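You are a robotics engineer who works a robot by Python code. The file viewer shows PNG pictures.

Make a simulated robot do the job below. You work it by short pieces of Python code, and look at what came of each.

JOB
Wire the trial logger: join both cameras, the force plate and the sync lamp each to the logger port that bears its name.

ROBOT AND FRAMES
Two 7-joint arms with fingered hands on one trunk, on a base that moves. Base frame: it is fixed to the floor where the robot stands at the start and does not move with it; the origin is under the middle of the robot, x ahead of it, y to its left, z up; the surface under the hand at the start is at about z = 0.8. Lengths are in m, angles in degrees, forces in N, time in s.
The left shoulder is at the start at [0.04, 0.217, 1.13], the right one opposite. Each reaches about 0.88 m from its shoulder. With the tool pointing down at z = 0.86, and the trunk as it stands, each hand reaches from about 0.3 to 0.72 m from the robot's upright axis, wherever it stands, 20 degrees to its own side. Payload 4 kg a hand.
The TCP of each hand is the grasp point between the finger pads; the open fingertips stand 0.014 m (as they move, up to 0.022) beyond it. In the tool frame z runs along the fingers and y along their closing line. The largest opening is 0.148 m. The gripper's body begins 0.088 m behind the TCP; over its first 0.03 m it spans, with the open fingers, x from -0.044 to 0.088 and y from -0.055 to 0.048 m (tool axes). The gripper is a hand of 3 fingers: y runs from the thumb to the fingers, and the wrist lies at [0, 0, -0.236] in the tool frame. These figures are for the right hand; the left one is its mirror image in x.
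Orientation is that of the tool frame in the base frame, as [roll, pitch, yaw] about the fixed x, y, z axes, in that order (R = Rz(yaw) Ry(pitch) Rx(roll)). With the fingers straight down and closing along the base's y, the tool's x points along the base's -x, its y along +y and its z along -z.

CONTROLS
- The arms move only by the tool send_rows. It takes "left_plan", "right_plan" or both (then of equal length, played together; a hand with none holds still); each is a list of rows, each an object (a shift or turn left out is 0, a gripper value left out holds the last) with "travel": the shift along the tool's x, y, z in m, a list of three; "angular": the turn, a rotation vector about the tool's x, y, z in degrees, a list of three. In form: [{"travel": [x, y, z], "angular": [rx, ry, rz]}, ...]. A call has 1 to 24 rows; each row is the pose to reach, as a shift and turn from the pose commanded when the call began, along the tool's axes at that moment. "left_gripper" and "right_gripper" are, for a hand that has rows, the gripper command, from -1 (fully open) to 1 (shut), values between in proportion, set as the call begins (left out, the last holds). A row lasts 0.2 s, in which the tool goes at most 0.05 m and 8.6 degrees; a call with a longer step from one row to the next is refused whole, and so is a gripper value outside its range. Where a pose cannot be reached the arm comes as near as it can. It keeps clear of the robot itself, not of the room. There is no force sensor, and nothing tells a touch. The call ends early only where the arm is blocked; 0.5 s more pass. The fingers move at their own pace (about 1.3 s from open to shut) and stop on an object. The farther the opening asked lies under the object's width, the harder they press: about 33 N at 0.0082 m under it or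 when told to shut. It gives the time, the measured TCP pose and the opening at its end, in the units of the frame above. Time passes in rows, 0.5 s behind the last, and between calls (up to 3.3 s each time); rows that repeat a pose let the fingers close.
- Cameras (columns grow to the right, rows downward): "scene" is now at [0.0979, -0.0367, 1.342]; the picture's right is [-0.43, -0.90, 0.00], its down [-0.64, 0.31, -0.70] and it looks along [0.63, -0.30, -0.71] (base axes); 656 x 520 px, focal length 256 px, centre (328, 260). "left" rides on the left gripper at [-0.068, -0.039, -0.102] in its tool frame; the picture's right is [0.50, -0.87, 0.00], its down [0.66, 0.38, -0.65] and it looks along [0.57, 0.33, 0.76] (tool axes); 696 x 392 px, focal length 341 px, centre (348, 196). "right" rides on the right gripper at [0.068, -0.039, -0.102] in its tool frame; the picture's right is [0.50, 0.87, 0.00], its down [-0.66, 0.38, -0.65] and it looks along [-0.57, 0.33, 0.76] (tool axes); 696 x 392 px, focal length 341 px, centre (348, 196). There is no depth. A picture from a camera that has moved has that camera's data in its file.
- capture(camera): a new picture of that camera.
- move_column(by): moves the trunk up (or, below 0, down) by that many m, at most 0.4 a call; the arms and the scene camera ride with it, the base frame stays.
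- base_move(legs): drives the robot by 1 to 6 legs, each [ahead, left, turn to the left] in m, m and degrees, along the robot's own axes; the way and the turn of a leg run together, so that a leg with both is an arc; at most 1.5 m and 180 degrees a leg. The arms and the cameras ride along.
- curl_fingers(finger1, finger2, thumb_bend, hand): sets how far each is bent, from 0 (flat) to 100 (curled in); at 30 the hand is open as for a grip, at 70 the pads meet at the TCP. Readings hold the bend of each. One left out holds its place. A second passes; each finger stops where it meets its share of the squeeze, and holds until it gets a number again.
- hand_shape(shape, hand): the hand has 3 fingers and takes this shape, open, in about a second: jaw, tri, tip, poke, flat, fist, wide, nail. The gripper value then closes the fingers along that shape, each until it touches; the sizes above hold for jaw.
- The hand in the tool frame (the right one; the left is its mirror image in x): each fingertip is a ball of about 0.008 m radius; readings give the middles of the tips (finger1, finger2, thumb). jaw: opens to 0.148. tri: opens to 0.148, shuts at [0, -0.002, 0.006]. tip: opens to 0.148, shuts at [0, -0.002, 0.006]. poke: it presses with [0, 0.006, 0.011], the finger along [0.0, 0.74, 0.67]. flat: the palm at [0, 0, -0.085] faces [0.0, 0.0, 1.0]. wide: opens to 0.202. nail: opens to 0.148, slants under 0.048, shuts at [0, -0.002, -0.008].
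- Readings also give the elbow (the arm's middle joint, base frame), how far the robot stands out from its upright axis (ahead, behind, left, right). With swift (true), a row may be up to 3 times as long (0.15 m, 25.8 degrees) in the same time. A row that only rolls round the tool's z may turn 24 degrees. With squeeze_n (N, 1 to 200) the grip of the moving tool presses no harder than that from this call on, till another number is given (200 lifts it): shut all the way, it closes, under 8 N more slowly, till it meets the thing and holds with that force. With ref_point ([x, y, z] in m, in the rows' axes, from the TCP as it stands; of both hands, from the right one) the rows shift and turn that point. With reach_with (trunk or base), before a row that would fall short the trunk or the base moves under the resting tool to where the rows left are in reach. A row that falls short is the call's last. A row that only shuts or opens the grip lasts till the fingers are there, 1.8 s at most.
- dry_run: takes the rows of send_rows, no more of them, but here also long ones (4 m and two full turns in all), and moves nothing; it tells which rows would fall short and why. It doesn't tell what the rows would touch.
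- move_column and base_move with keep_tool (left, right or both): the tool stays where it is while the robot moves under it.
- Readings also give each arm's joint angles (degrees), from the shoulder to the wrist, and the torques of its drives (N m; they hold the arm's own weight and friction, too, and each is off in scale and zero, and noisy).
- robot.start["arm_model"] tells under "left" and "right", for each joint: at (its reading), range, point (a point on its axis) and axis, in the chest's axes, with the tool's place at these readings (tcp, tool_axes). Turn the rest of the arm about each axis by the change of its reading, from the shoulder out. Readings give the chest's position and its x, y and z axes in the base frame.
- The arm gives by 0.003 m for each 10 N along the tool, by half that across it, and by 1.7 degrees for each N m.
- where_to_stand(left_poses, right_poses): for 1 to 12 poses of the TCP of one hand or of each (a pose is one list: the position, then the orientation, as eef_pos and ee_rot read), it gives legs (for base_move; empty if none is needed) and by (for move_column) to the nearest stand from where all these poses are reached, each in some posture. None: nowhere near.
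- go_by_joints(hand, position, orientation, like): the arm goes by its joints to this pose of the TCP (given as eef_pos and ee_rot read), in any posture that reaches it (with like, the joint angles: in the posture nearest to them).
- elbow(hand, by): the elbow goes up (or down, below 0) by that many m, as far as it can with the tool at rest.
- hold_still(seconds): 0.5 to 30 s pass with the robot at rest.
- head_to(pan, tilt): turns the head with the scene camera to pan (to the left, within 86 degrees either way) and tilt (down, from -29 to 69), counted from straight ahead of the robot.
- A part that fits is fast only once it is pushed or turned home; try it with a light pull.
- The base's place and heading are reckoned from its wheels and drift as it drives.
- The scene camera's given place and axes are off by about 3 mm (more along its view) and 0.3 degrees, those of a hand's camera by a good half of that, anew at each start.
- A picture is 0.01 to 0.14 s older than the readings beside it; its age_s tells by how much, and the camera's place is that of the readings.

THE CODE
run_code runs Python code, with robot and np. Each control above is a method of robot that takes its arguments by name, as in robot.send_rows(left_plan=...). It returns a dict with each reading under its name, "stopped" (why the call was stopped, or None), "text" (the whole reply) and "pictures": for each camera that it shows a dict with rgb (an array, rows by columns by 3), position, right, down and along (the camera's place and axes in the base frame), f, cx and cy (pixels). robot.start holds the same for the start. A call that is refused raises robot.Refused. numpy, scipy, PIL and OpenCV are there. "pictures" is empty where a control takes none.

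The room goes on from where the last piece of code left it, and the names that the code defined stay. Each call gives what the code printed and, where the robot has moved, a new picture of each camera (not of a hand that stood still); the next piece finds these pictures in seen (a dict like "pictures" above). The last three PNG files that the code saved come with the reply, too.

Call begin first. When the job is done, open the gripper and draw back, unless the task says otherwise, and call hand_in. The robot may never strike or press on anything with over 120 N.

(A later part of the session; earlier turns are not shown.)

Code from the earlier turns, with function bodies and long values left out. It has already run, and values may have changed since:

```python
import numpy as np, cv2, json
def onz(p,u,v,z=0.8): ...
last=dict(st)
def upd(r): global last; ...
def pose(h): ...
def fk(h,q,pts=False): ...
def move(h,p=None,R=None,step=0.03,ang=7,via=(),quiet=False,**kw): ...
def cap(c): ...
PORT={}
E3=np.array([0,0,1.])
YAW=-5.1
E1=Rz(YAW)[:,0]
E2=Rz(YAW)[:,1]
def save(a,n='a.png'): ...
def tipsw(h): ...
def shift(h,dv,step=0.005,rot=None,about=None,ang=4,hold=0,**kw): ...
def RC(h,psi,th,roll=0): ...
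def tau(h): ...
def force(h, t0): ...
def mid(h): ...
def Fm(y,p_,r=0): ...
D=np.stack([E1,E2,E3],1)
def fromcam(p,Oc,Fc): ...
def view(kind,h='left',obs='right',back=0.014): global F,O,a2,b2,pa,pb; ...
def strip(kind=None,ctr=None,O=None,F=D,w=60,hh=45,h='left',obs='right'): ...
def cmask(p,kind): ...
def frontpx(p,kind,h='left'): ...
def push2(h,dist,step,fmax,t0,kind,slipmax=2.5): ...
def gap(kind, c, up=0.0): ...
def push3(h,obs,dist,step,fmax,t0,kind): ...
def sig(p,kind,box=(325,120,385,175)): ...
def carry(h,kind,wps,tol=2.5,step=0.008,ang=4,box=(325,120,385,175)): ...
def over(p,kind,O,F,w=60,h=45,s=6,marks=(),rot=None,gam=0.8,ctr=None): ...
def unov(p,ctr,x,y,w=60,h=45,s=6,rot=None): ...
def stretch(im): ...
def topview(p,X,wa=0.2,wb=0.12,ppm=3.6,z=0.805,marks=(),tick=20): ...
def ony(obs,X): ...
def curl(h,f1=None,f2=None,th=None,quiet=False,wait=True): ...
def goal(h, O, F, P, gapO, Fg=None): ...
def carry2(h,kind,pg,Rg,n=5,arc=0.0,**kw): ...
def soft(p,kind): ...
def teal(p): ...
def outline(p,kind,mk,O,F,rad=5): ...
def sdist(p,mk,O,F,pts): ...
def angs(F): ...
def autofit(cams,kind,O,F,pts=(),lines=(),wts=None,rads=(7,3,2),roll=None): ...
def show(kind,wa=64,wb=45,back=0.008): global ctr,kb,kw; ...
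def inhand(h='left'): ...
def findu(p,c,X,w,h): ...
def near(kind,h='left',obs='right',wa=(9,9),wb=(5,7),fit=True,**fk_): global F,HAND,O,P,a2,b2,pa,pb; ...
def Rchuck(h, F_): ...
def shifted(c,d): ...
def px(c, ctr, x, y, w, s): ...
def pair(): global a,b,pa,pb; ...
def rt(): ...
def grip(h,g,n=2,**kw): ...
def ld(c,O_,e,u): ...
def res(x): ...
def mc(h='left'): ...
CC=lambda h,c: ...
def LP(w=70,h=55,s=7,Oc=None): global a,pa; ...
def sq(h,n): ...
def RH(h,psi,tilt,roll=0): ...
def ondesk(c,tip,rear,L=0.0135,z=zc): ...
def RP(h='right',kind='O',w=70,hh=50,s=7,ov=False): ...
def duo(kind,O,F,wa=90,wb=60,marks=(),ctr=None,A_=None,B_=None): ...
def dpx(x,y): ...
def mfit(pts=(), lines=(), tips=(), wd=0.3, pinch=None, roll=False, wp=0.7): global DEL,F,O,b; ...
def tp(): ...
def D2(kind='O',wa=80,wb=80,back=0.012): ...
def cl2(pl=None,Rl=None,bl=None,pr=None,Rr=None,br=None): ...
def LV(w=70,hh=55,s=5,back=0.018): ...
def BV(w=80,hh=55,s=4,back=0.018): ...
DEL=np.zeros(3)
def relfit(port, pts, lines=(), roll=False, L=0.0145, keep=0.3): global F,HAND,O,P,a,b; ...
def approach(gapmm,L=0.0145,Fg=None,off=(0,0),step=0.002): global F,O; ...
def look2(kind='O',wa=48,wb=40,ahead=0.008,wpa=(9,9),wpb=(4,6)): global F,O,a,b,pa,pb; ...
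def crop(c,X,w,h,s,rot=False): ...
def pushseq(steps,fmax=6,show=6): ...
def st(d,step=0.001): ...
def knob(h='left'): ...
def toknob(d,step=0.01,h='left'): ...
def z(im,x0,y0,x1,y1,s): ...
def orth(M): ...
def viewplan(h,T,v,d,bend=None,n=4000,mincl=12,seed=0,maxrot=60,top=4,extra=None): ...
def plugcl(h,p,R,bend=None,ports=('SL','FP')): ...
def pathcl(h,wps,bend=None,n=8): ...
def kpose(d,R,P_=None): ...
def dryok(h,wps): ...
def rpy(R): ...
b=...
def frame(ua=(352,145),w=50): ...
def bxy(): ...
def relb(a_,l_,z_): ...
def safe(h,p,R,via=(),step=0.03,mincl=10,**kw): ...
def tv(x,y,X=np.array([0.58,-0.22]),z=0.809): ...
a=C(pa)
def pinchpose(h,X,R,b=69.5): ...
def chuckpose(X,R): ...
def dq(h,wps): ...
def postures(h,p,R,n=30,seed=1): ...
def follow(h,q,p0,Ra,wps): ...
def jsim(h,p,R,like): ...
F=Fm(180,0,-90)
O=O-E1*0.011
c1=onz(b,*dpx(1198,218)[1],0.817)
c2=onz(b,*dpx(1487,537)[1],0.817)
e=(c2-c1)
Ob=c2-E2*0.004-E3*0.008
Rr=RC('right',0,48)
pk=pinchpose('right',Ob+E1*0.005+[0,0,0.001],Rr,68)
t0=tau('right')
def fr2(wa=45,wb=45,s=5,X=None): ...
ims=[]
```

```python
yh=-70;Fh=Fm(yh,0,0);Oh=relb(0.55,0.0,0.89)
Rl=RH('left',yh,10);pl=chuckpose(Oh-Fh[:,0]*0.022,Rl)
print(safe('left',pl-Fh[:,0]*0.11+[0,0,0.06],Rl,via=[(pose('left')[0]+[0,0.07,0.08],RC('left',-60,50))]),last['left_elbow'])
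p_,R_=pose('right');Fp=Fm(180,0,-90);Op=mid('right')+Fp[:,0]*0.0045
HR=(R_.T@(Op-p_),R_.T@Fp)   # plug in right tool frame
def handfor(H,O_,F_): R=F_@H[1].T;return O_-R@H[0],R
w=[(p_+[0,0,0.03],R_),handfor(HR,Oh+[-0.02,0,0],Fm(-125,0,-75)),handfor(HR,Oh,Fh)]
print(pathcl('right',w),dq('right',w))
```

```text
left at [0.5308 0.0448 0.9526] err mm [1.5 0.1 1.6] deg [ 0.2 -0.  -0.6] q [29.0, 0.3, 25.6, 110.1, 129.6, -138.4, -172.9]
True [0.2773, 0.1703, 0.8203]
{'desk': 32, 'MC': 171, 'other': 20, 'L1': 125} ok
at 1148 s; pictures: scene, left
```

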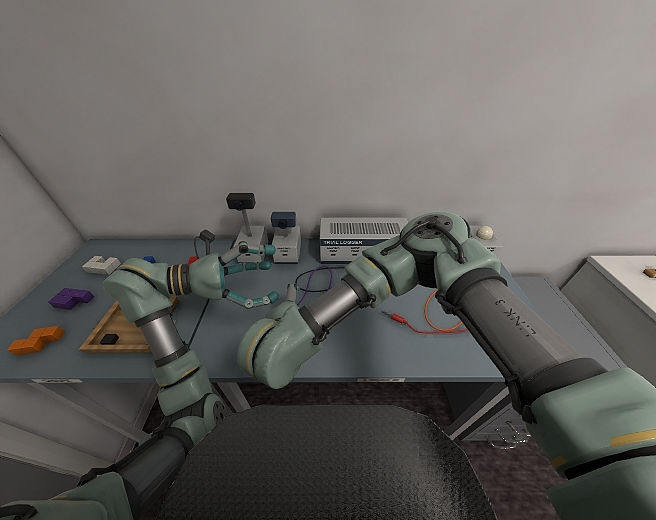

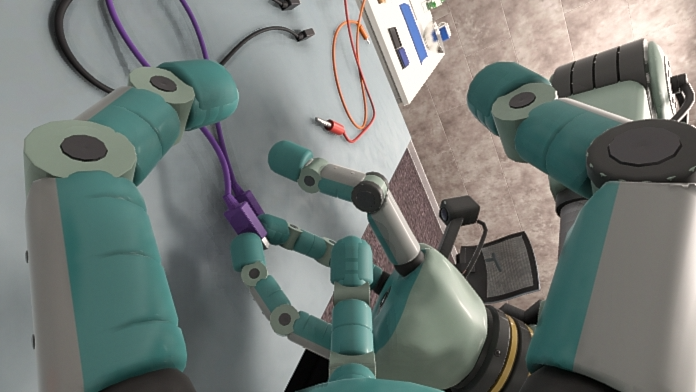

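```python
Pm=PORT['MC'];Ri=RH('left',0,10);pi_=chuckpose(Pm-E1*0.03,Ri)
for yy in (-70,-55):
  Fh_=Fm(yy,0,0);Rl_=RH('left',yy,10);pl_=chuckpose(Oh-Fh_[:,0]*0.022,Rl_);print('yaw',yy)
  for q,m,el in postures('left',pl_,Rl_,n=40):
    f1=follow('left',q,pl_,Rl_,[(pi_+[-0.04,0,0.04],Ri),(pi_,Ri)])
    print(np.round(q),round(m),np.round(el,3),'->',np.round(f1[0]),f1[1:])
print('port');
for q,m,el in postures('left',pi_,Ri,n=40): print(np.round(q),round(m),np.round(el,3))
```

```text
yaw -70
[  81.   43. -115.  100. -119.  -23.   25.] 32 [0.38  0.374 1.071] -> [ 40.  27. -64. 101.  -8. -75. -81.] (np.float64(0.0), 27, np.float64(0.872))
[ 45.  41. -59. 100. 122. -29. 130.] 42 [0.315 0.373 0.931] -> [ 15. -23.   8. 101.   6. -39. 169.] (np.float64(0.09), 0, np.float64(0.78))
[ 46.  42. -61. 100. -70.  27. -66.] 44 [0.318 0.376 0.937] -> [  14.  -23.   15.   96. -164.   31.  -56.] (np.float64(0.599), 0, np.float64(0.776))
[  97.   33. -142.  100.   70.   45.  172.] 0 [0.411 0.326 1.142] -> [ 38.  26. -61. 101. 130.  73.  55.] (np.float64(0.0), 25, np.float64(0.867))
[  99.  -22.  147.  100.    2. -140.   75.] 0 [0.41  0.022 1.157] -> [ 88. -23. 147.  93.  37. -96.  63.] (np.float64(1.065), 0, np.float64(1.091))
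[ 99. -22. 147. 100.  74. 140. 148.] 0 [0.41  0.022 1.157] -> [ 84. -23. 147.  93. 158. 108. 172.] (np.float64(1.098), 0, np.float64(1.066))
[  30.   28.  -30.  100. -102.   55.  -63.] 44 [0.277 0.314 0.853] -> [  14.  -23.   15.   96. -164.   31.  -56.] (np.float64(0.599), 0, np.float64(0.776))
yaw -55
[ 60.  46. -88. 114. -18. -17. -89.] 30 [0.338 0.392 0.989] -> [ 40.  27. -64. 101.  -8. -75. -81.] (np.float64(0.0), 25, np.float64(0.872))
[  72.   45. -104.  114.  128.   24.  110.] 30 [0.361 0.387 1.032] -> [ 38.  26. -61. 101. 130.  73.  55.] (np.float64(0.0), 25, np.float64(0.867))
[  25.   30.  -34.  114. -131.   41.  -27.] 30 [0.25  0.325 0.841] -> [  14.  -23.   15.   96. -164.   31.  -56.] (np.float64(0.599), 0, np.float64(0.775))
[ 16.   9. -10. 114.  80. -70. 164.] 8 [0.209 0.214 0.787] -> [ 15. -23.   8. 101.   6. -39. 169.] (np.float64(0.09), 0, np.float64(0.776))
port
[ 40.  27. -64. 101.  -8. -75. -81.] 43 [0.317 0.293 0.876]
[ 41.  27. -66. 101. 130.  76.  58.] 34 [0.321 0.295 0.88 ]
[ 15. -23.   8. 101.   6. -39. 169.] 0 [0.179 0.025 0.808]
at 1148 s; pictures: none, as the robot has not moved
```

```python
safe('left',pose('left')[0]+np.array([-0.02,0.06,0.08]),Rl)
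pw=pose('left')[0]
q1,c=jsim('left',pw,Rl,[81,43,-115,100,-119,-23,25])
q0=np.array(last['left_joint angles'])
for t in np.linspace(0,1,6):
    p_,R_,J_=fk('left',q0+(q1-q0)*t,True);print(np.round(p_,3),'elbow',np.round(J_[3],3),'wrist',np.round(J_[5],3))
```

```text
left at [0.5108 0.1023 1.0305] err mm [ 0.  -2.5 -2.1] deg [ 0.3 -0.   0. ] q [33.5, 14.6, 24.2, 114.9, 139.1, -131.9, -161.5]
target q [ 115.   69. -133.  114. -154.  -34.   74.] 0.0 min clear {'desk': 187, 'WChead': 47, 'other': 77} elbow z 0.848
[0.508 0.104 1.034] elbow [0.303 0.258 0.848] wrist [0.448 0.328 1.076]
[0.659 0.123 1.072] elbow [0.363 0.303 0.934] wrist [0.476 0.225 1.178]
[0.705 0.19  1.239] elbow [0.383 0.35  1.023] wrist [0.475 0.156 1.202]
[0.601 0.134 1.375] elbow [0.366 0.4   1.1  ] wrist [0.48  0.156 1.175]
[0.512 0.038 1.269] elbow [0.318 0.45  1.152] wrist [0.481 0.224 1.128]
[0.511 0.102 1.03 ] elbow [0.251 0.495 1.169] wrist [0.451 0.326 1.071]
at 1149 s; pictures: scene, left
```

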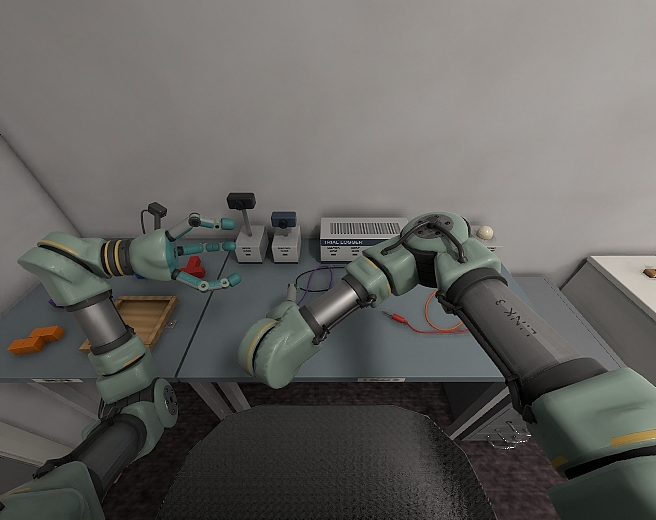

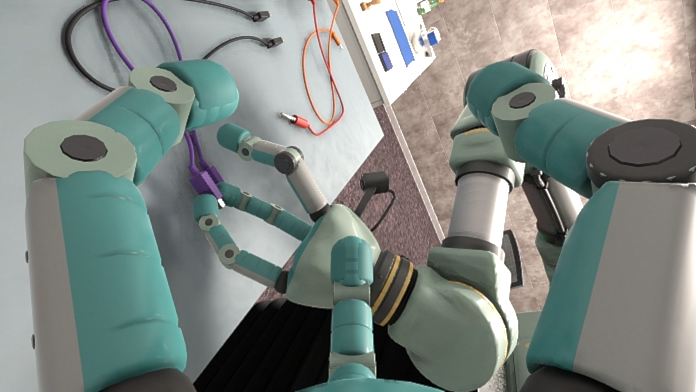

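```python
ok=safe('left',relb(0.54,0.25,1.03),RC('left',-35,45));print(ok,last['left_elbow'])
if ok:
    r=upd(robot.elbow(hand='left',by=0.15));print(r['left_elbow'],r['left_joint angles'])
    ok=safe('left',relb(0.58,0.2,1.0),RH('left',-25,15));print(ok,last['left_elbow'])
```

```text
left at [0.5762 0.1617 1.03  ] err mm [-0.8  0.4  0. ] deg [-0.3 -0.   0.3] q [49.6, 35.8, -5.2, 119.1, 118.2, -138.2, -120.1]
True [0.3423, 0.3588, 0.953]
[0.2831, 0.4755, 1.1023] [78.4, 65.1, -59.5, 119.1, 103.3, -78.7, -138.2]
left at [0.6154 0.1088 1.0002] err mm [3.  0.9 0.2] deg [ 0.2 -0.   0.1] q [48.7, 58.3, -49.4, 128.1, 39.1, -54.1, -115.0]
True [0.2738, 0.4556, 0.9986]
at 1154 s; pictures: scene, left
```

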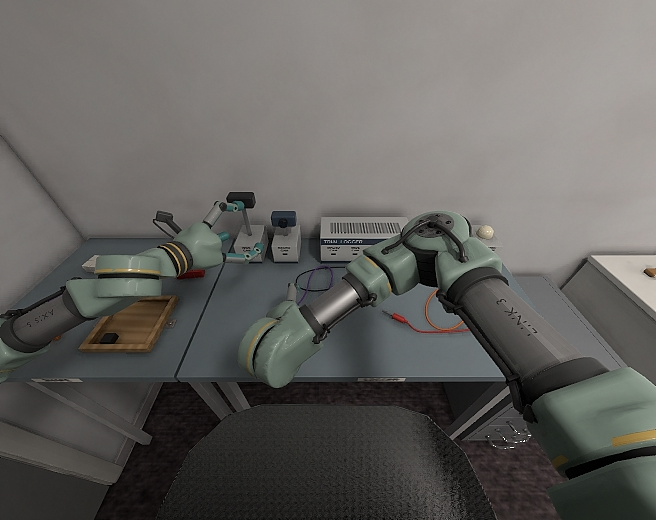

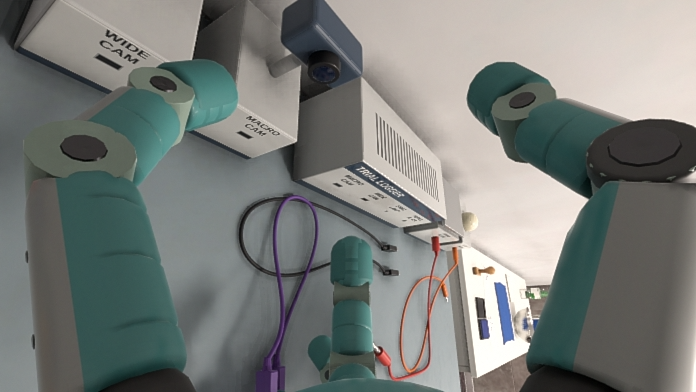

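```python
def elb(h,z):
    by=z-last[h+'_elbow'][2]
    if abs(by)>0.01: upd(robot.elbow(hand=h,by=float(by)))
    print('  elbow',last[h+'_elbow'],last[h+'_joint angles'])
pwait=pl-Fh[:,0]*0.11+[0,0,0.06]
for t,yy in ((0.33,-40),(0.66,-55),(1,-70)):
    elb('left',1.12)
    if not safe('left',relb(0.58,0.2,1.0)*(1-t)+pwait*t,RH('left',yy,10)): break
print(last['left_elbow'])
print(dq('left',[(pl-Fh[:,0]*0.04+[0,0,0.01],Rl),(pl,Rl),(pi_+[-0.04,0,0.04],Ri),(pi_,Ri)]))
```

```text
elbow [0.2954, 0.4679, 1.1186] [89.5, 63.6, -102.6, 128.0, 14.9, -46.4, -80.3]
left at [0.5824 0.0853 0.9836] err mm [-2.6 -1.8 -0.2] deg [0.1 0.1 0. ] q [78.0, 67.1, -95.6, 124.7, -9.1, -22.0, -80.0]
  elbow [0.2807, 0.4766, 1.1129] [91.5, 66.0, -111.9, 125.0, -22.4, -24.8, -61.9]
left at [0.5576 0.0685 0.9673] err mm [ 0.1  2.3 -0.4] deg [-0.1 -0.3 -0.2] q [64.3, 66.9, -79.8, 117.8, -49.1, 5.4, -59.8]
  elbow [0.2768, 0.4781, 1.0918] [80.9, 66.6, -101.3, 117.7, 58.5, 7.2, -165.7]
left at [0.5292 0.046  0.951 ] err mm [-0.1  1.3 -0. ] deg [0.1 0.1 0.1] q [98.3, 60.2, -125.3, 111.6, 28.6, 28.2, -145.9]
[0.3081, 0.4552, 1.1244]
 row 3, 4 (row 3: the arm would meet the other arm; short by 0.031 m and 18.0 degrees; the last pose is in r
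at 1164 s; pictures: scene, left
```

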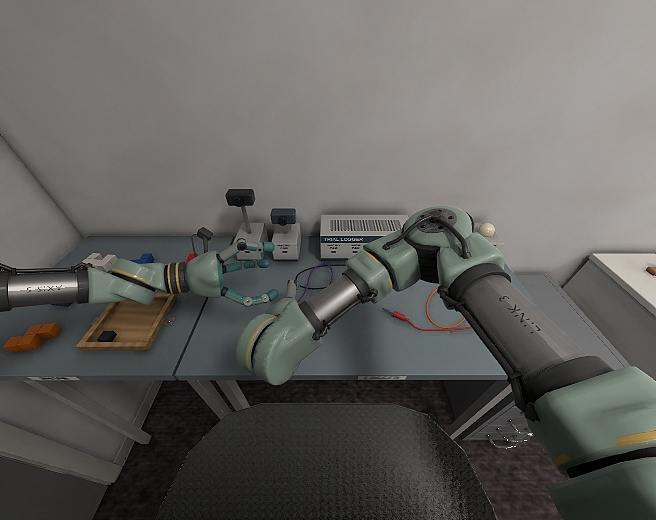

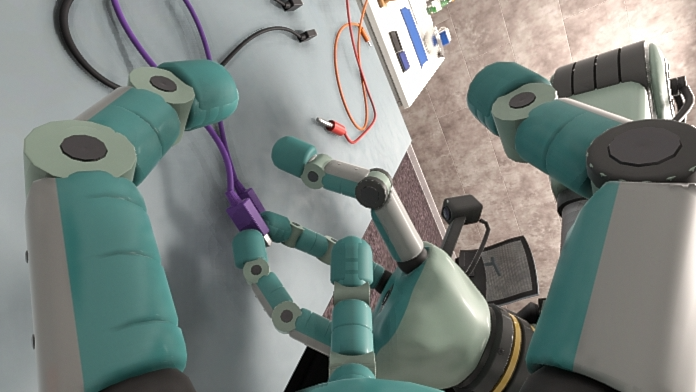

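```python
p_,R_=pose('right')
w=[(p_+[0,0,0.03],R_),handfor(HR,Oh+[-0.02,0,0],Fm(-125,0,-75)),handfor(HR,Oh,Fh)]
print(pathcl('right',w))
if dryok('right',w):
    move('right',*w[1],via=w[:1],step=0.015,ang=5);print(last['right_elbow'],last['right_fingertips'])
    save(cap('right')['rgb'],'r0.png')
    if dryok('right',w[2:]): move('right',*w[2],step=0.015,ang=5)
    print(last['right_elbow'],last['right_fingertips'])
```

```text
{'desk': 32, 'MC': 171, 'other': 20, 'L1': 125}
right at [ 0.5442 -0.0844  0.8966] err mm [-1.   1.1 -1.7] deg [ 0.5 -0.   0.2] q [95.7, 31.7, -109.9, 123.0, 48.4, -56.4, -108.4]
[0.3449, -0.457, 1.1343] [[0.0087, 0.0044, 0.0075], [-0.01, 0.0057, 0.0066], [0.0003, -0.0587, 0.0059]]
right at [ 0.5571 -0.0882  0.8935] err mm [1.3 0.  2.9] deg [-0.2  0.  -0.3] q [35.4, 33.8, -48.4, 100.0, -70.5, 27.2, -163.7]
[0.2192, -0.4649, 0.8698] [[0.0087, 0.0044, 0.0075], [-0.01, 0.0057, 0.0066], [0.0003, -0.0587, 0.0059]]
at 1173 s; pictures: scene, right, r0.png
```

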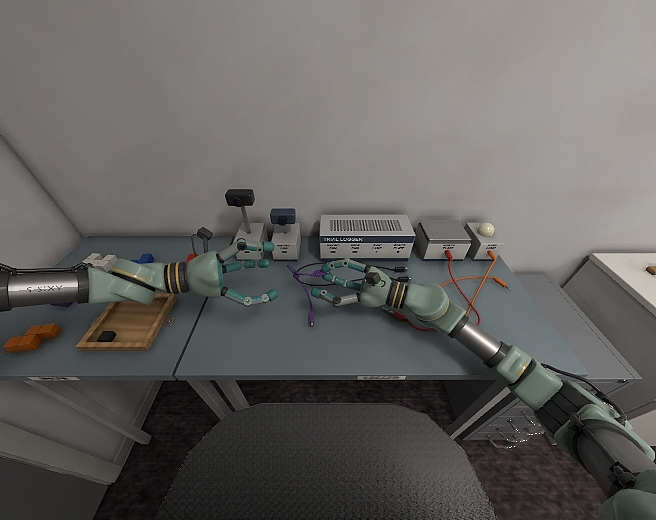

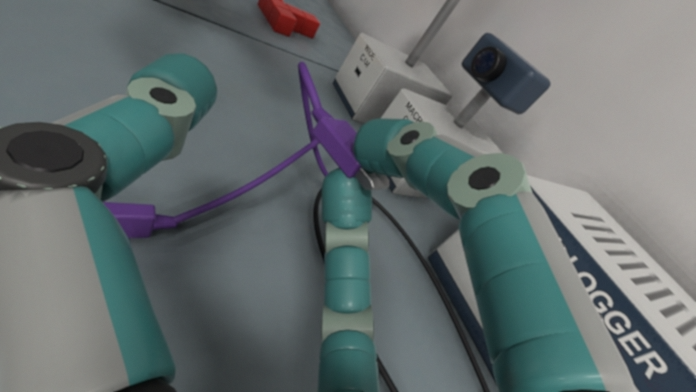

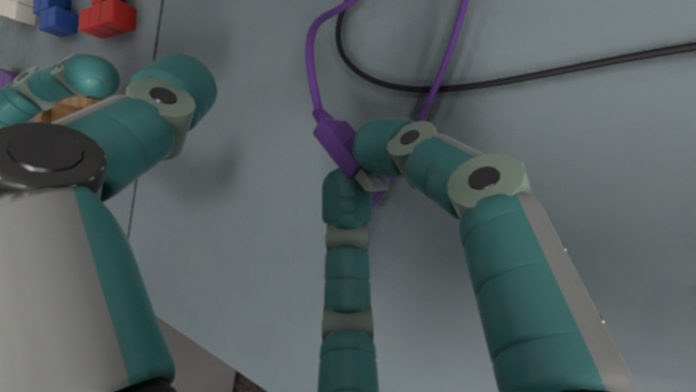

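```python
def plugin(h,H): p_,R_=pose(h);return p_+R_@H[0]+(DEL if h=='right' else 0),R_@H[1]
curl('left',57,57,55)
O,F=plugin('right',HR);pl=chuckpose(O-F[:,0]*0.022,Rl)
safe('left',pl-F[:,0]*0.03+[0,0,0.012],Rl,via=[(pl-F[:,0]*0.05+[0,0,0.045],Rl)],step=0.012,mincl=3)
print(last['left_elbow']);pair();D2('U',wa=80,wb=80)
```

```text
bend [56.0, 55.0, 55.0] tips [[-30.6, 16.8, 5.7], [29.6, 17.1, 5.8], [0.4, -36.3, 5.8]]
NOT CLEAR {'desk': 71, 'WChead': 112, 'other': -1}
[0.3085, 0.46, 1.1276]
at 1176 s; pictures: scene, left, a.png
```

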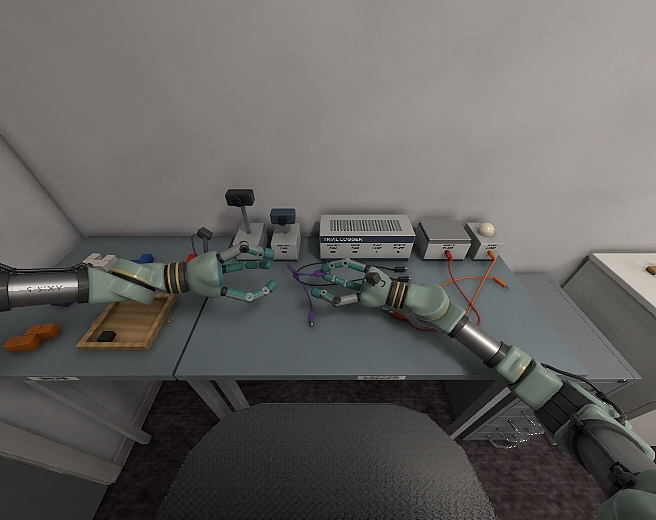

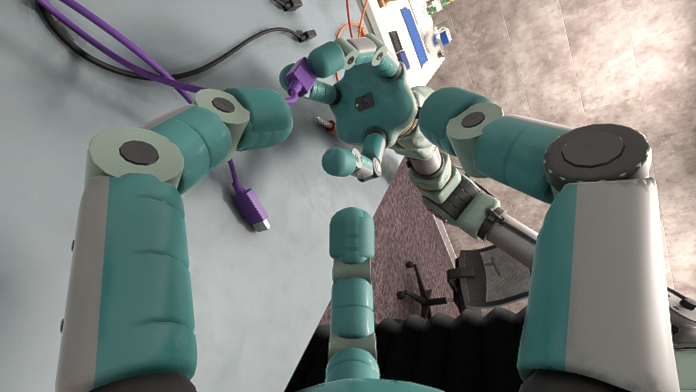

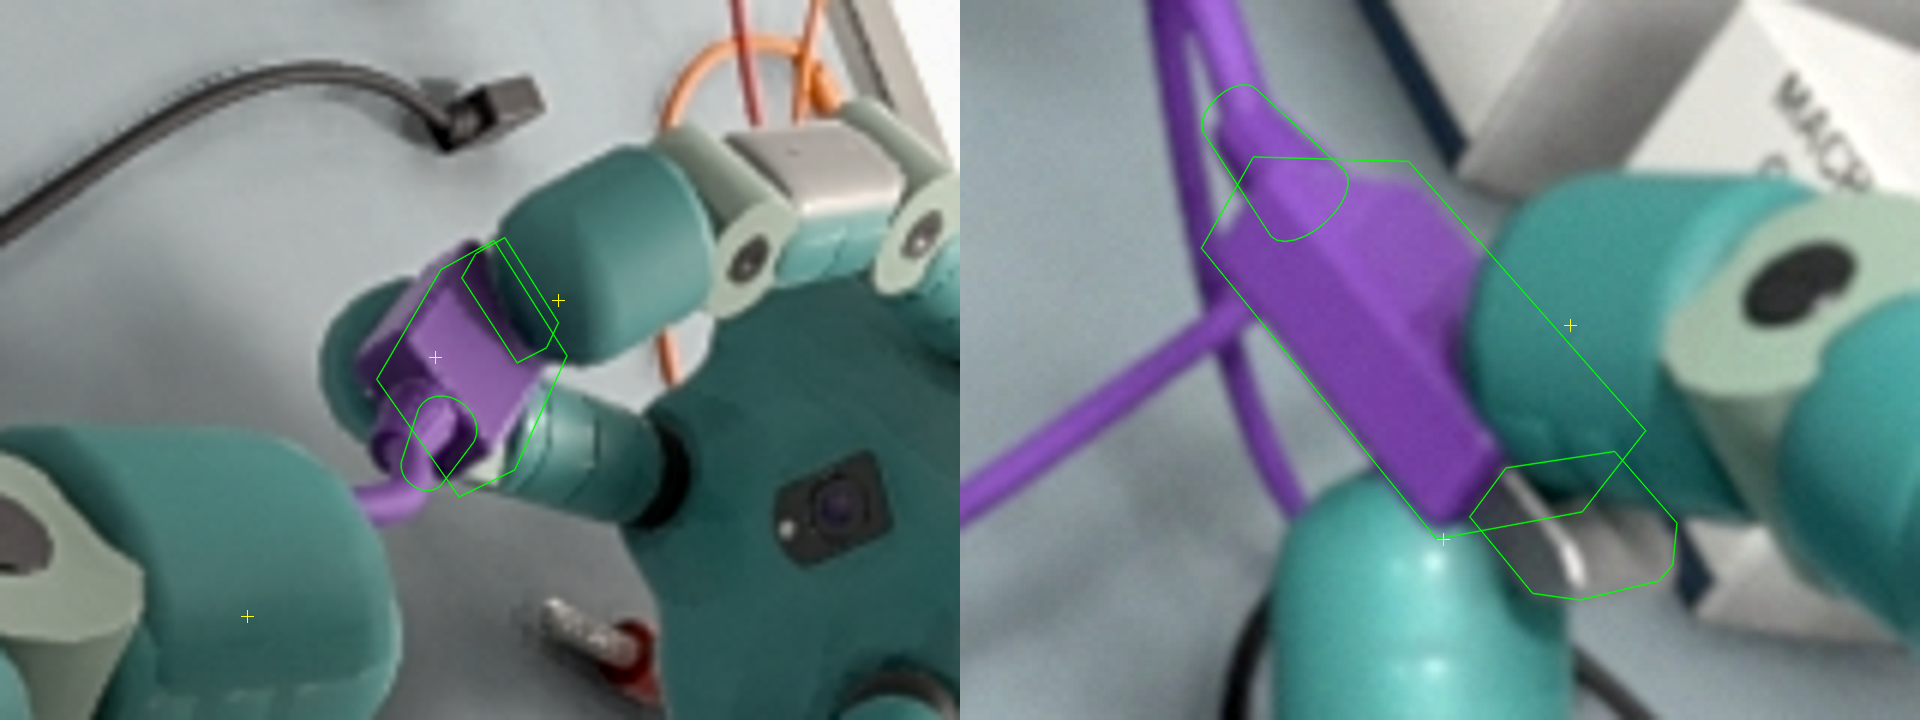

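```python
curl('right',th=22);curl('left',61,61,58)
print([cl2(pl-F[:,0]*d+[0,0,z_],Rl) for d,z_ in ((0.05,0.045),(0.03,0.012),(0.015,0.005),(0,0))])
safe('left',pl-F[:,0]*0.028+[0,0,0.010],Rl,via=[(pl-F[:,0]*0.05+[0,0,0.045],Rl)],step=0.012,mincl=3)
print(last['left_elbow']);pair();D2('U',wa=80,wb=80)
```

```text
bend [67.0, 68.0, 37.0] tips [[10.9, 5.0, 7.2], [-8.4, 5.4, 6.8], [-0.5, -74.9, 6.0]]
bend [61.0, 61.0, 57.0] tips [[-21.3, 12.2, 6.3], [21.5, 11.4, 5.7], [0.1, -31.7, 6.3]]
[(np.float64(28.6), 21, 35), (np.float64(6.4), 19, 35), (np.float64(3.5), 18, 35), (np.float64(3.1), 17, 35)]
left at [ 0.5504 -0.0355  0.9047] err mm [-1.6 -1.1  0.9] deg [0.2 0.1 0.1] q [81.6, 49.5, -109.3, 105.9, 34.8, 18.4, -150.1]
[0.3532, 0.4104, 1.0617]
at 1183 s; pictures: scene, right, left, a.png
```

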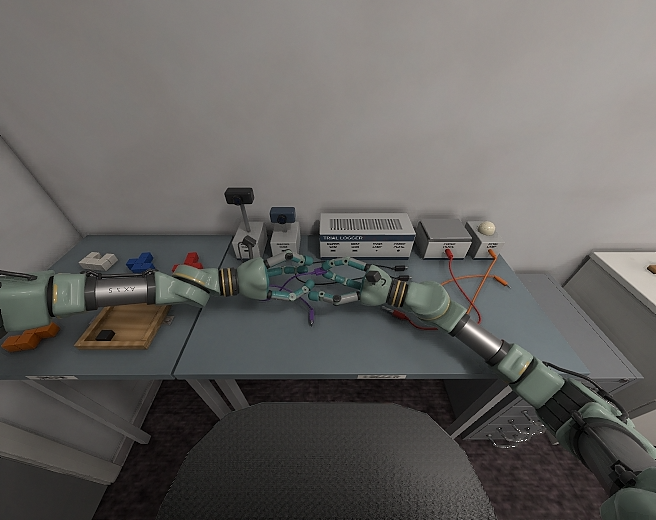

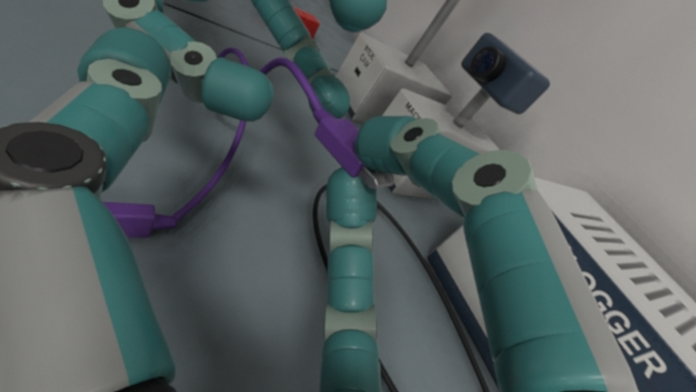

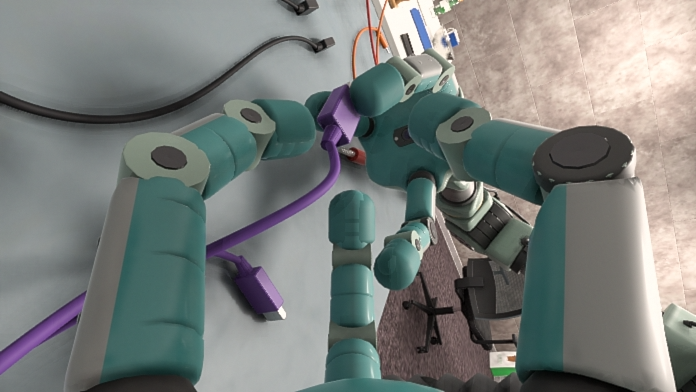

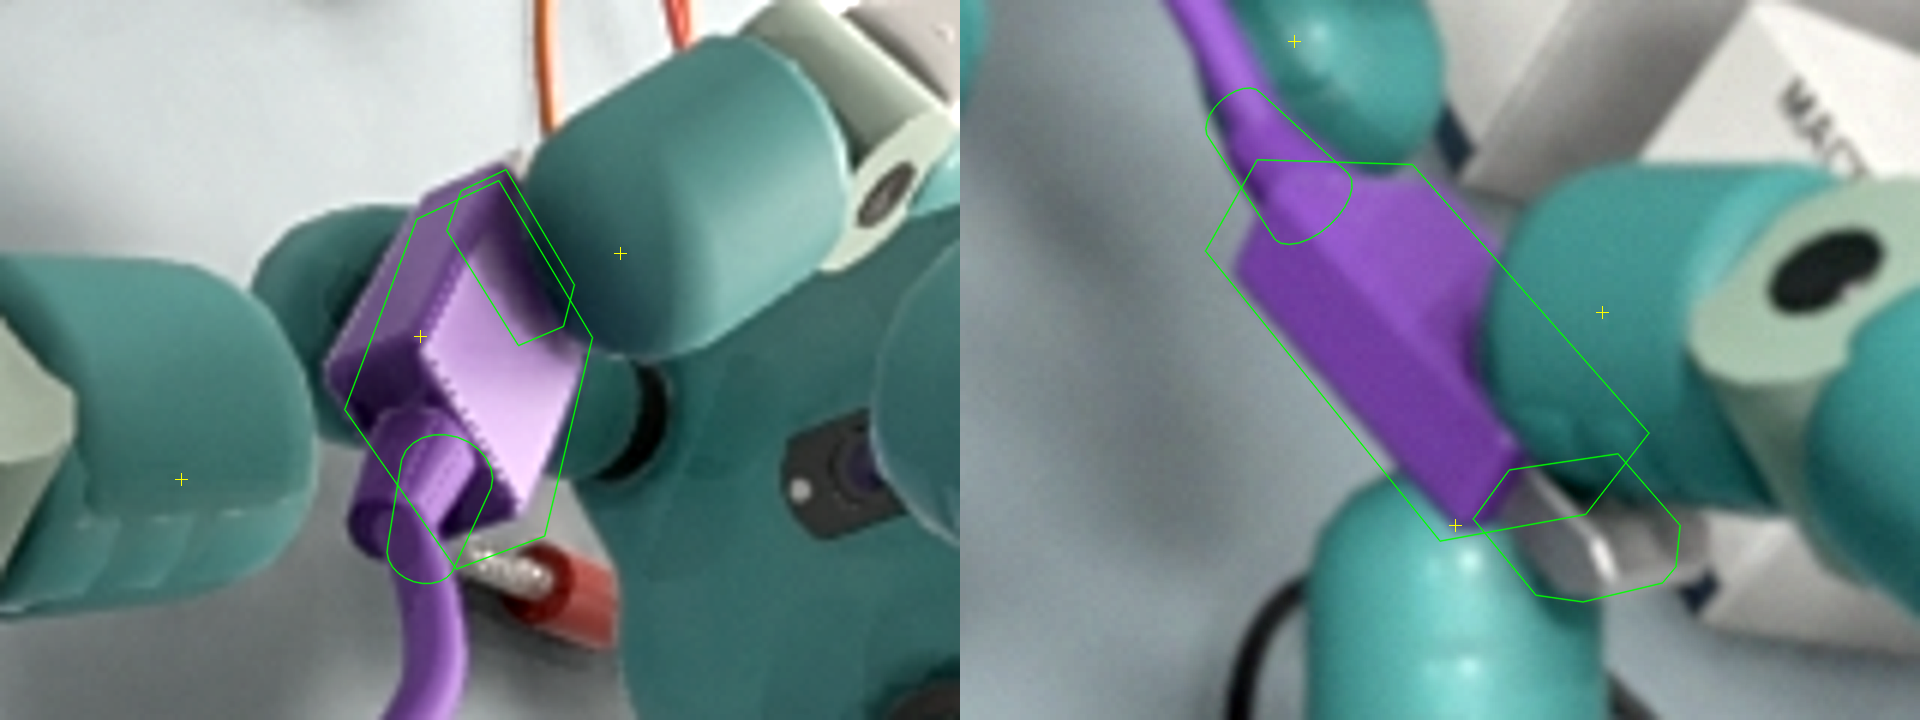

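```python
W,H_=7.7,3.7
mfit(pts=[(422,345,(-27.7,W,H_)),(520,508,(-27.7,-W,H_)),(325,378,(-27.7,W,-H_)),(503,165,(-.3,W,H_)),(424,197,(-.3,W,-H_)),(383,520,(-38,0,0),0.5),
 (1237,272,(-27.7,-W,-H_)),(1277,212,(-27.7,-W,H_),0.5),(1475,528,(-.3,-W,-H_)),(1517,452,(-.3,-W,H_)),(1425,178,(-27.7,W,H_)),(1603,590,(9,-5.5,0),0.5)],roll=True)
D2('U',wa=80,wb=80)
```

```text
d [-1.  -1.7  0.5] dO [ 1.6 -1.1  0.5] ypr [-71.5   3.6   2.9] res [-0.7  0.4 -1.   0.7  1.4 -0.3 -0.2 -0.4  0.1 -0.8  0.6  0.7 -0.   0.  -0.  -2.1 -1.   0.9  0.5 -0.4  0.6  0.9  0.2 -0.4]
right tips [[-3.5, -2.3, 11.9], [-4.2, -3.1, -7.4], [-55.4, -63.9, 6.6]] 
left tips [[-53.9, 16.9, -0.9], [-53.1, -25.8, 2.2], [-42.8, -2.0, 42.8]]
at 1183 s; pictures: a.png
```

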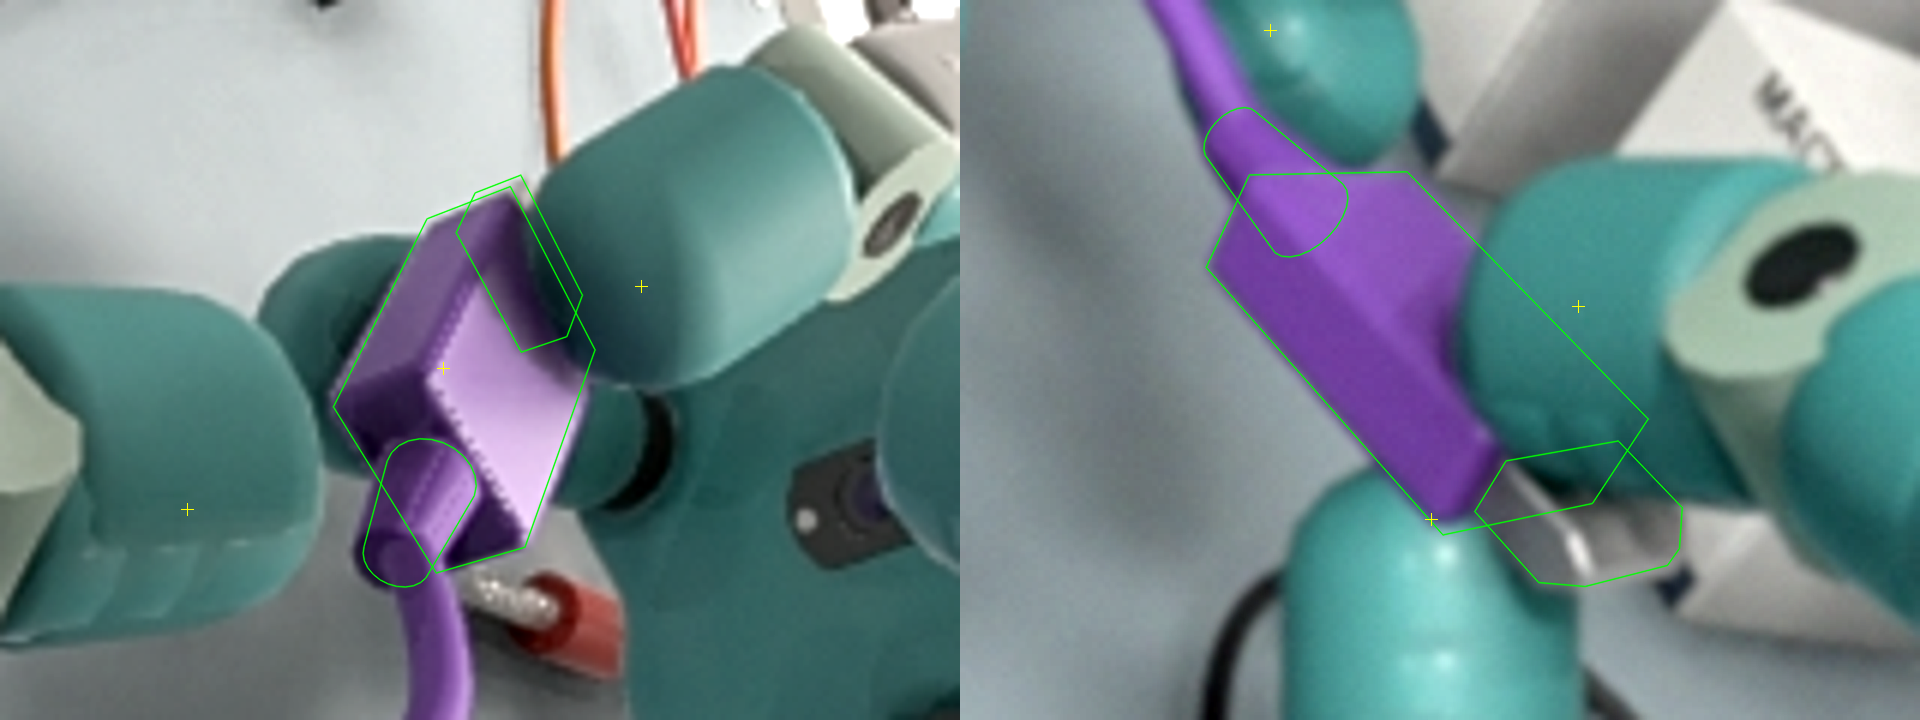

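```python
def chuckfor(O,F,back=0.022,low=0.0015,tilt=13):
    R=F@Fm(0,0,0).T@RH('left',0,tilt);return chuckpose(O-F[:,0]*back-F[:,2]*low,R),R
curl('left',62.5,62.5,60)
pl,Rl=chuckfor(O,F)
print(cl2(pl,Rl),cl2(pl,Rl,(66.5,66.5,68)))
if dryok('left',[(pl-F[:,0]*0.018,Rl),(pl,Rl)]): move('left',pl,Rl,via=[(pl-F[:,0]*0.018,Rl)],step=0.004,ang=2)
pair();tp();D2('U',wa=80,wb=80)
```

```text
bend [62.0, 62.0, 60.0] tips [[-20.4, 10.4, 6.2], [20.3, 12.5, 5.5], [0.1, -26.9, 6.3]]
(np.float64(-1.7), 35, 11) (np.float64(-0.6), 35, 11)
left at [ 0.5626 -0.0635  0.8917] err mm [ 1.3 -0.9  0.1] deg [-0.  -0.3  0.1] q [76.9, 44.8, -104.6, 100.8, 28.7, 18.5, -148.7]
right tips [[-3.4, -2.3, 11.9], [-4.1, -3.2, -7.4], [-55.4, -63.8, 6.6]] 
left tips [[-23.3, 21.6, -11.7], [-24.4, -19.1, -13.8], [-14.8, 0.9, 24.5]]
at 1189 s; pictures: scene, left, a.png
```

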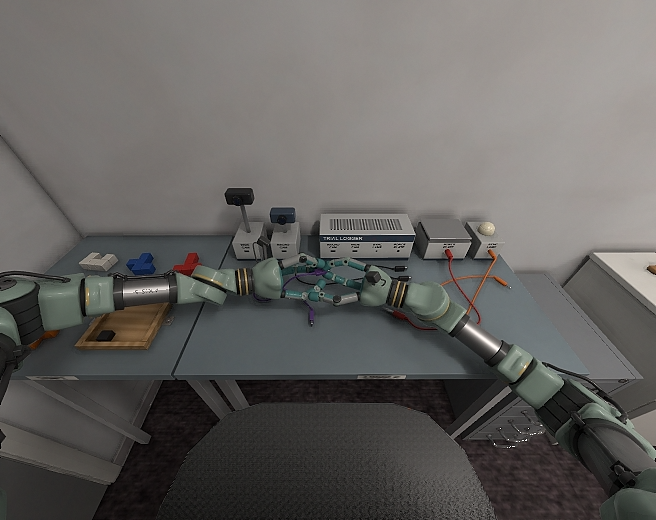

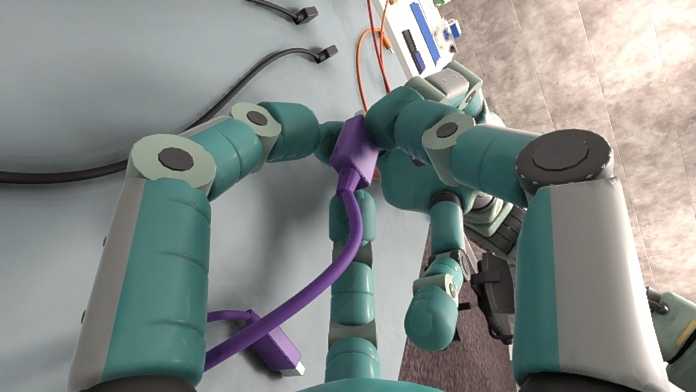

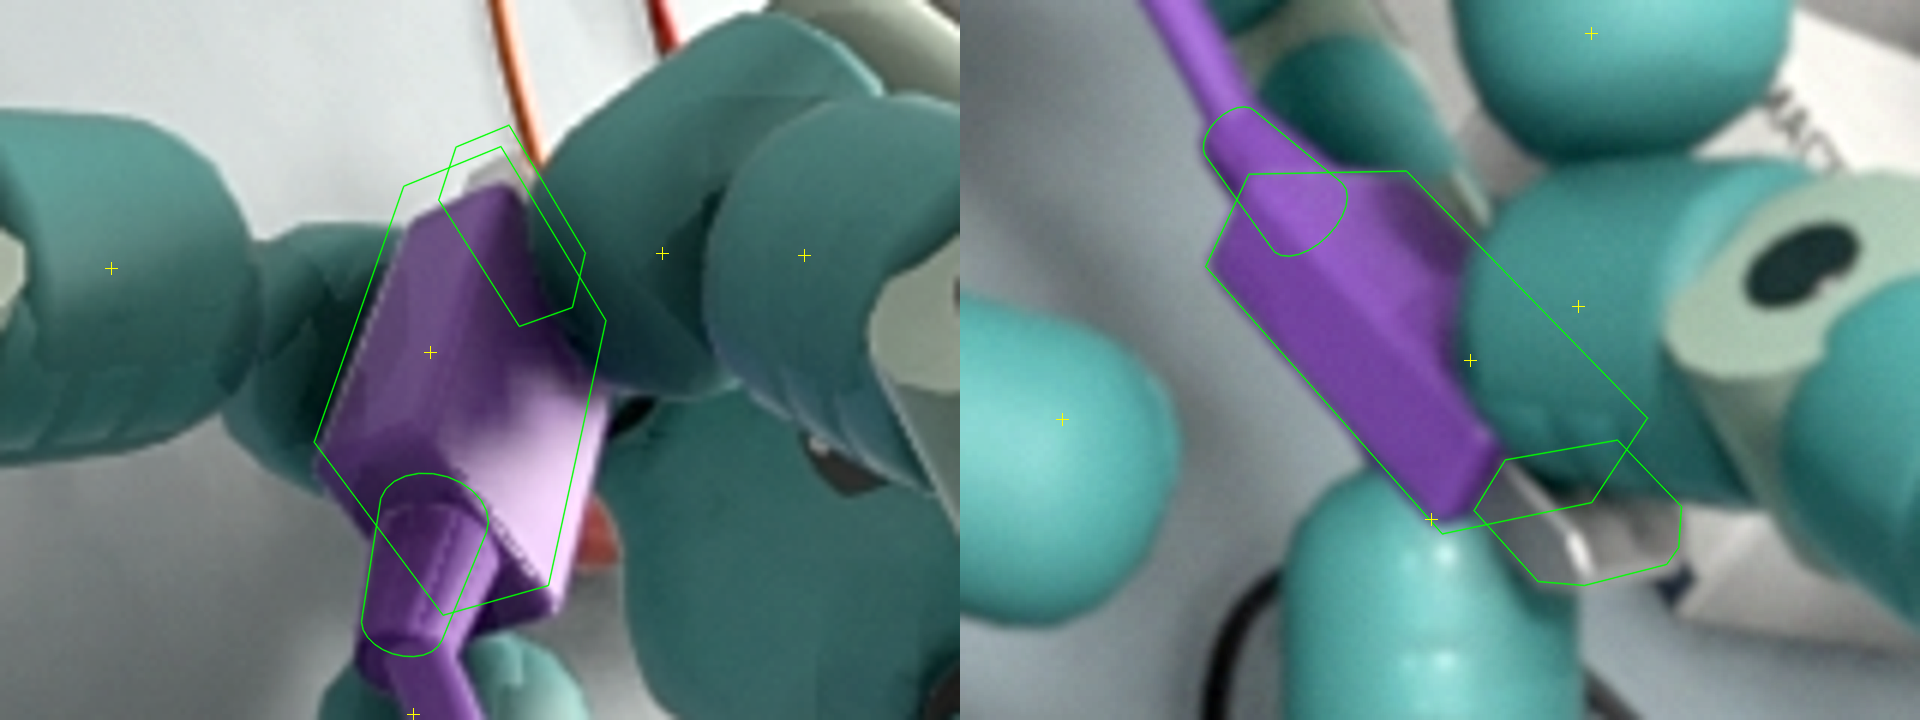

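```python
mfit(pts=[(438,448,(-27.7,W,H_),0.6),(555,610,(-27.7,-W,H_)),(315,468,(-27.7,W,-H_)),(508,188,(-.3,W,H_)),(412,222,(-.3,W,-H_)),(402,668,(-38,0,0),0.5),
 (1210,265,(-27.7,-W,-H_)),(1448,522,(-.3,-W,-H_)),(1495,445,(-.3,-W,H_)),(1400,175,(-27.7,W,H_)),(1580,582,(9,-5.5,0),0.5)],tips=[(1030,460,0.5)],roll=True)
D2('U',wa=80,wb=80)
```

```text
d [ 1.2  5.  -0.9] dO [-1.3  2.7  0.8] ypr [-72.1   4.    1.6] res [-1.4 -1.  -0.7  0.4  1.4  0.9 -0.5 -1.5  0.6 -0.8  0.2 -0.4 -0.9 -0.5 -1.1  1.  -0.  -0.7  0.2  0.1  0.1 -0.   3.7 -0.1]
right tips [[-5.0, 0.4, 10.1], [-5.8, -0.0, -9.1], [-56.5, -61.4, 3.8]] 
left tips [[-20.6, 22.3, -12.0], [-21.4, -18.3, -15.1], [-11.7, 0.9, 23.6]]
at 1189 s; pictures: a.png
```

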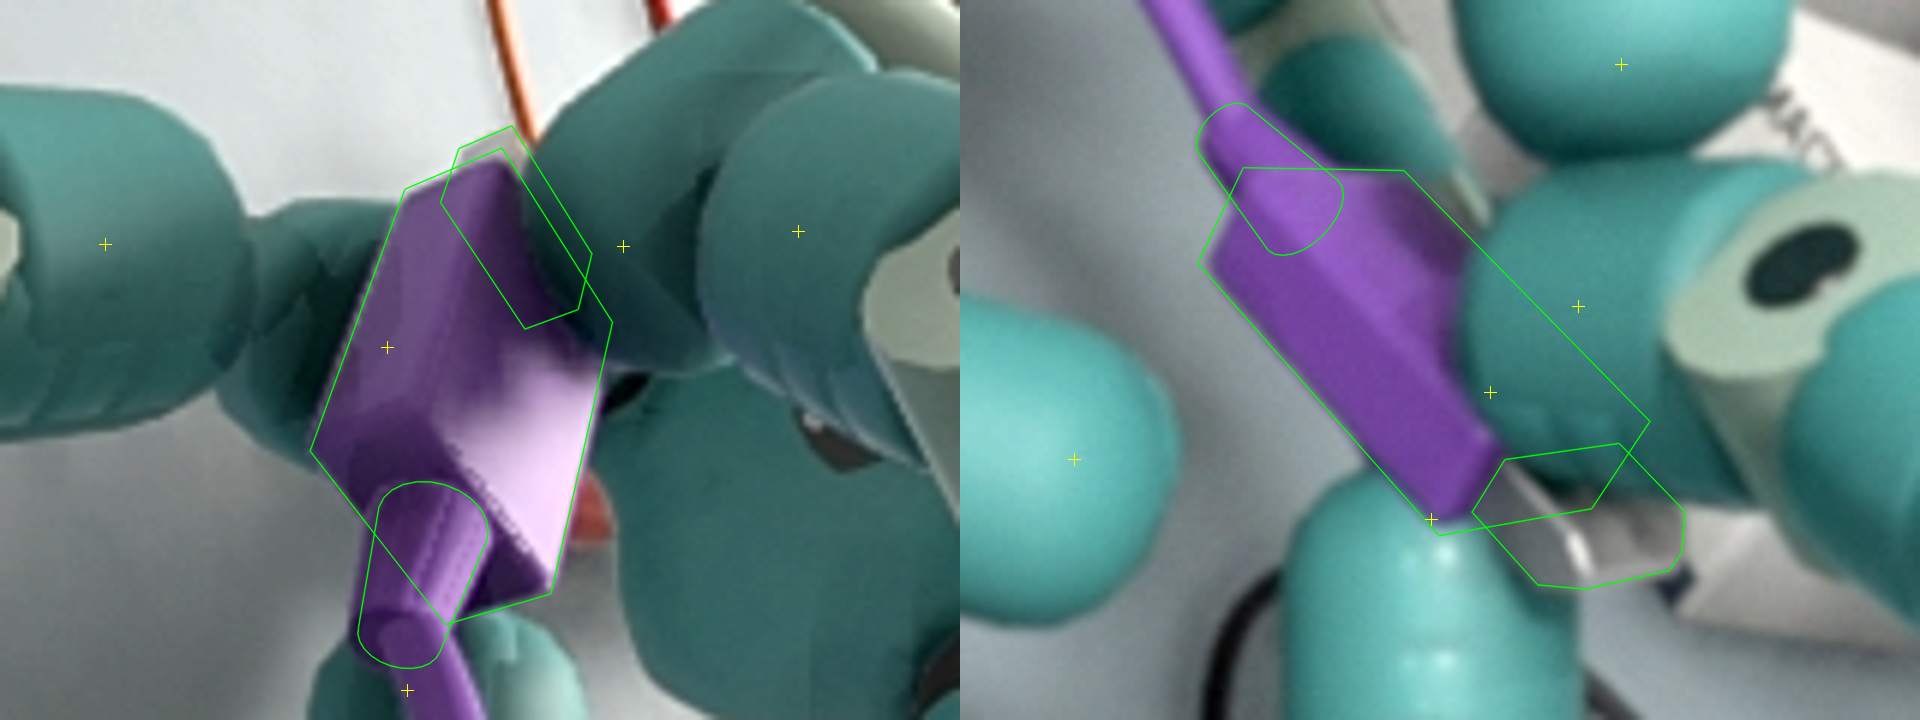

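```python
pl,Rl=chuckfor(O,F,back=0.023,tilt=9.5)
move('left',pl,Rl,step=0.002,ang=1.5)
sq('left',12);curl('left',65,65,64.5)
pair();tp();D2('U',wa=80,wb=80)
```

```text
left at [ 0.5612 -0.0575  0.8925] err mm [1.2 1.3 0.7] deg [-0.2  0.  -0.4] q [74.2, 45.1, -103.3, 98.6, 26.8, 25.0, -150.3]
bend [64.0, 65.0, 64.0] tips [[-14.8, 9.0, 6.1], [15.0, 7.6, 6.3], [-0.3, -19.8, 6.2]]
right tips [[-5.1, 0.3, 10.2], [-5.9, -0.1, -9.1], [-56.7, -61.4, 3.8]] 
left tips [[-25.2, 16.4, -9.7], [-24.9, -13.4, -8.3], [-20.5, 1.9, 18.8]]
at 1193 s; pictures: scene, left, a.png
```

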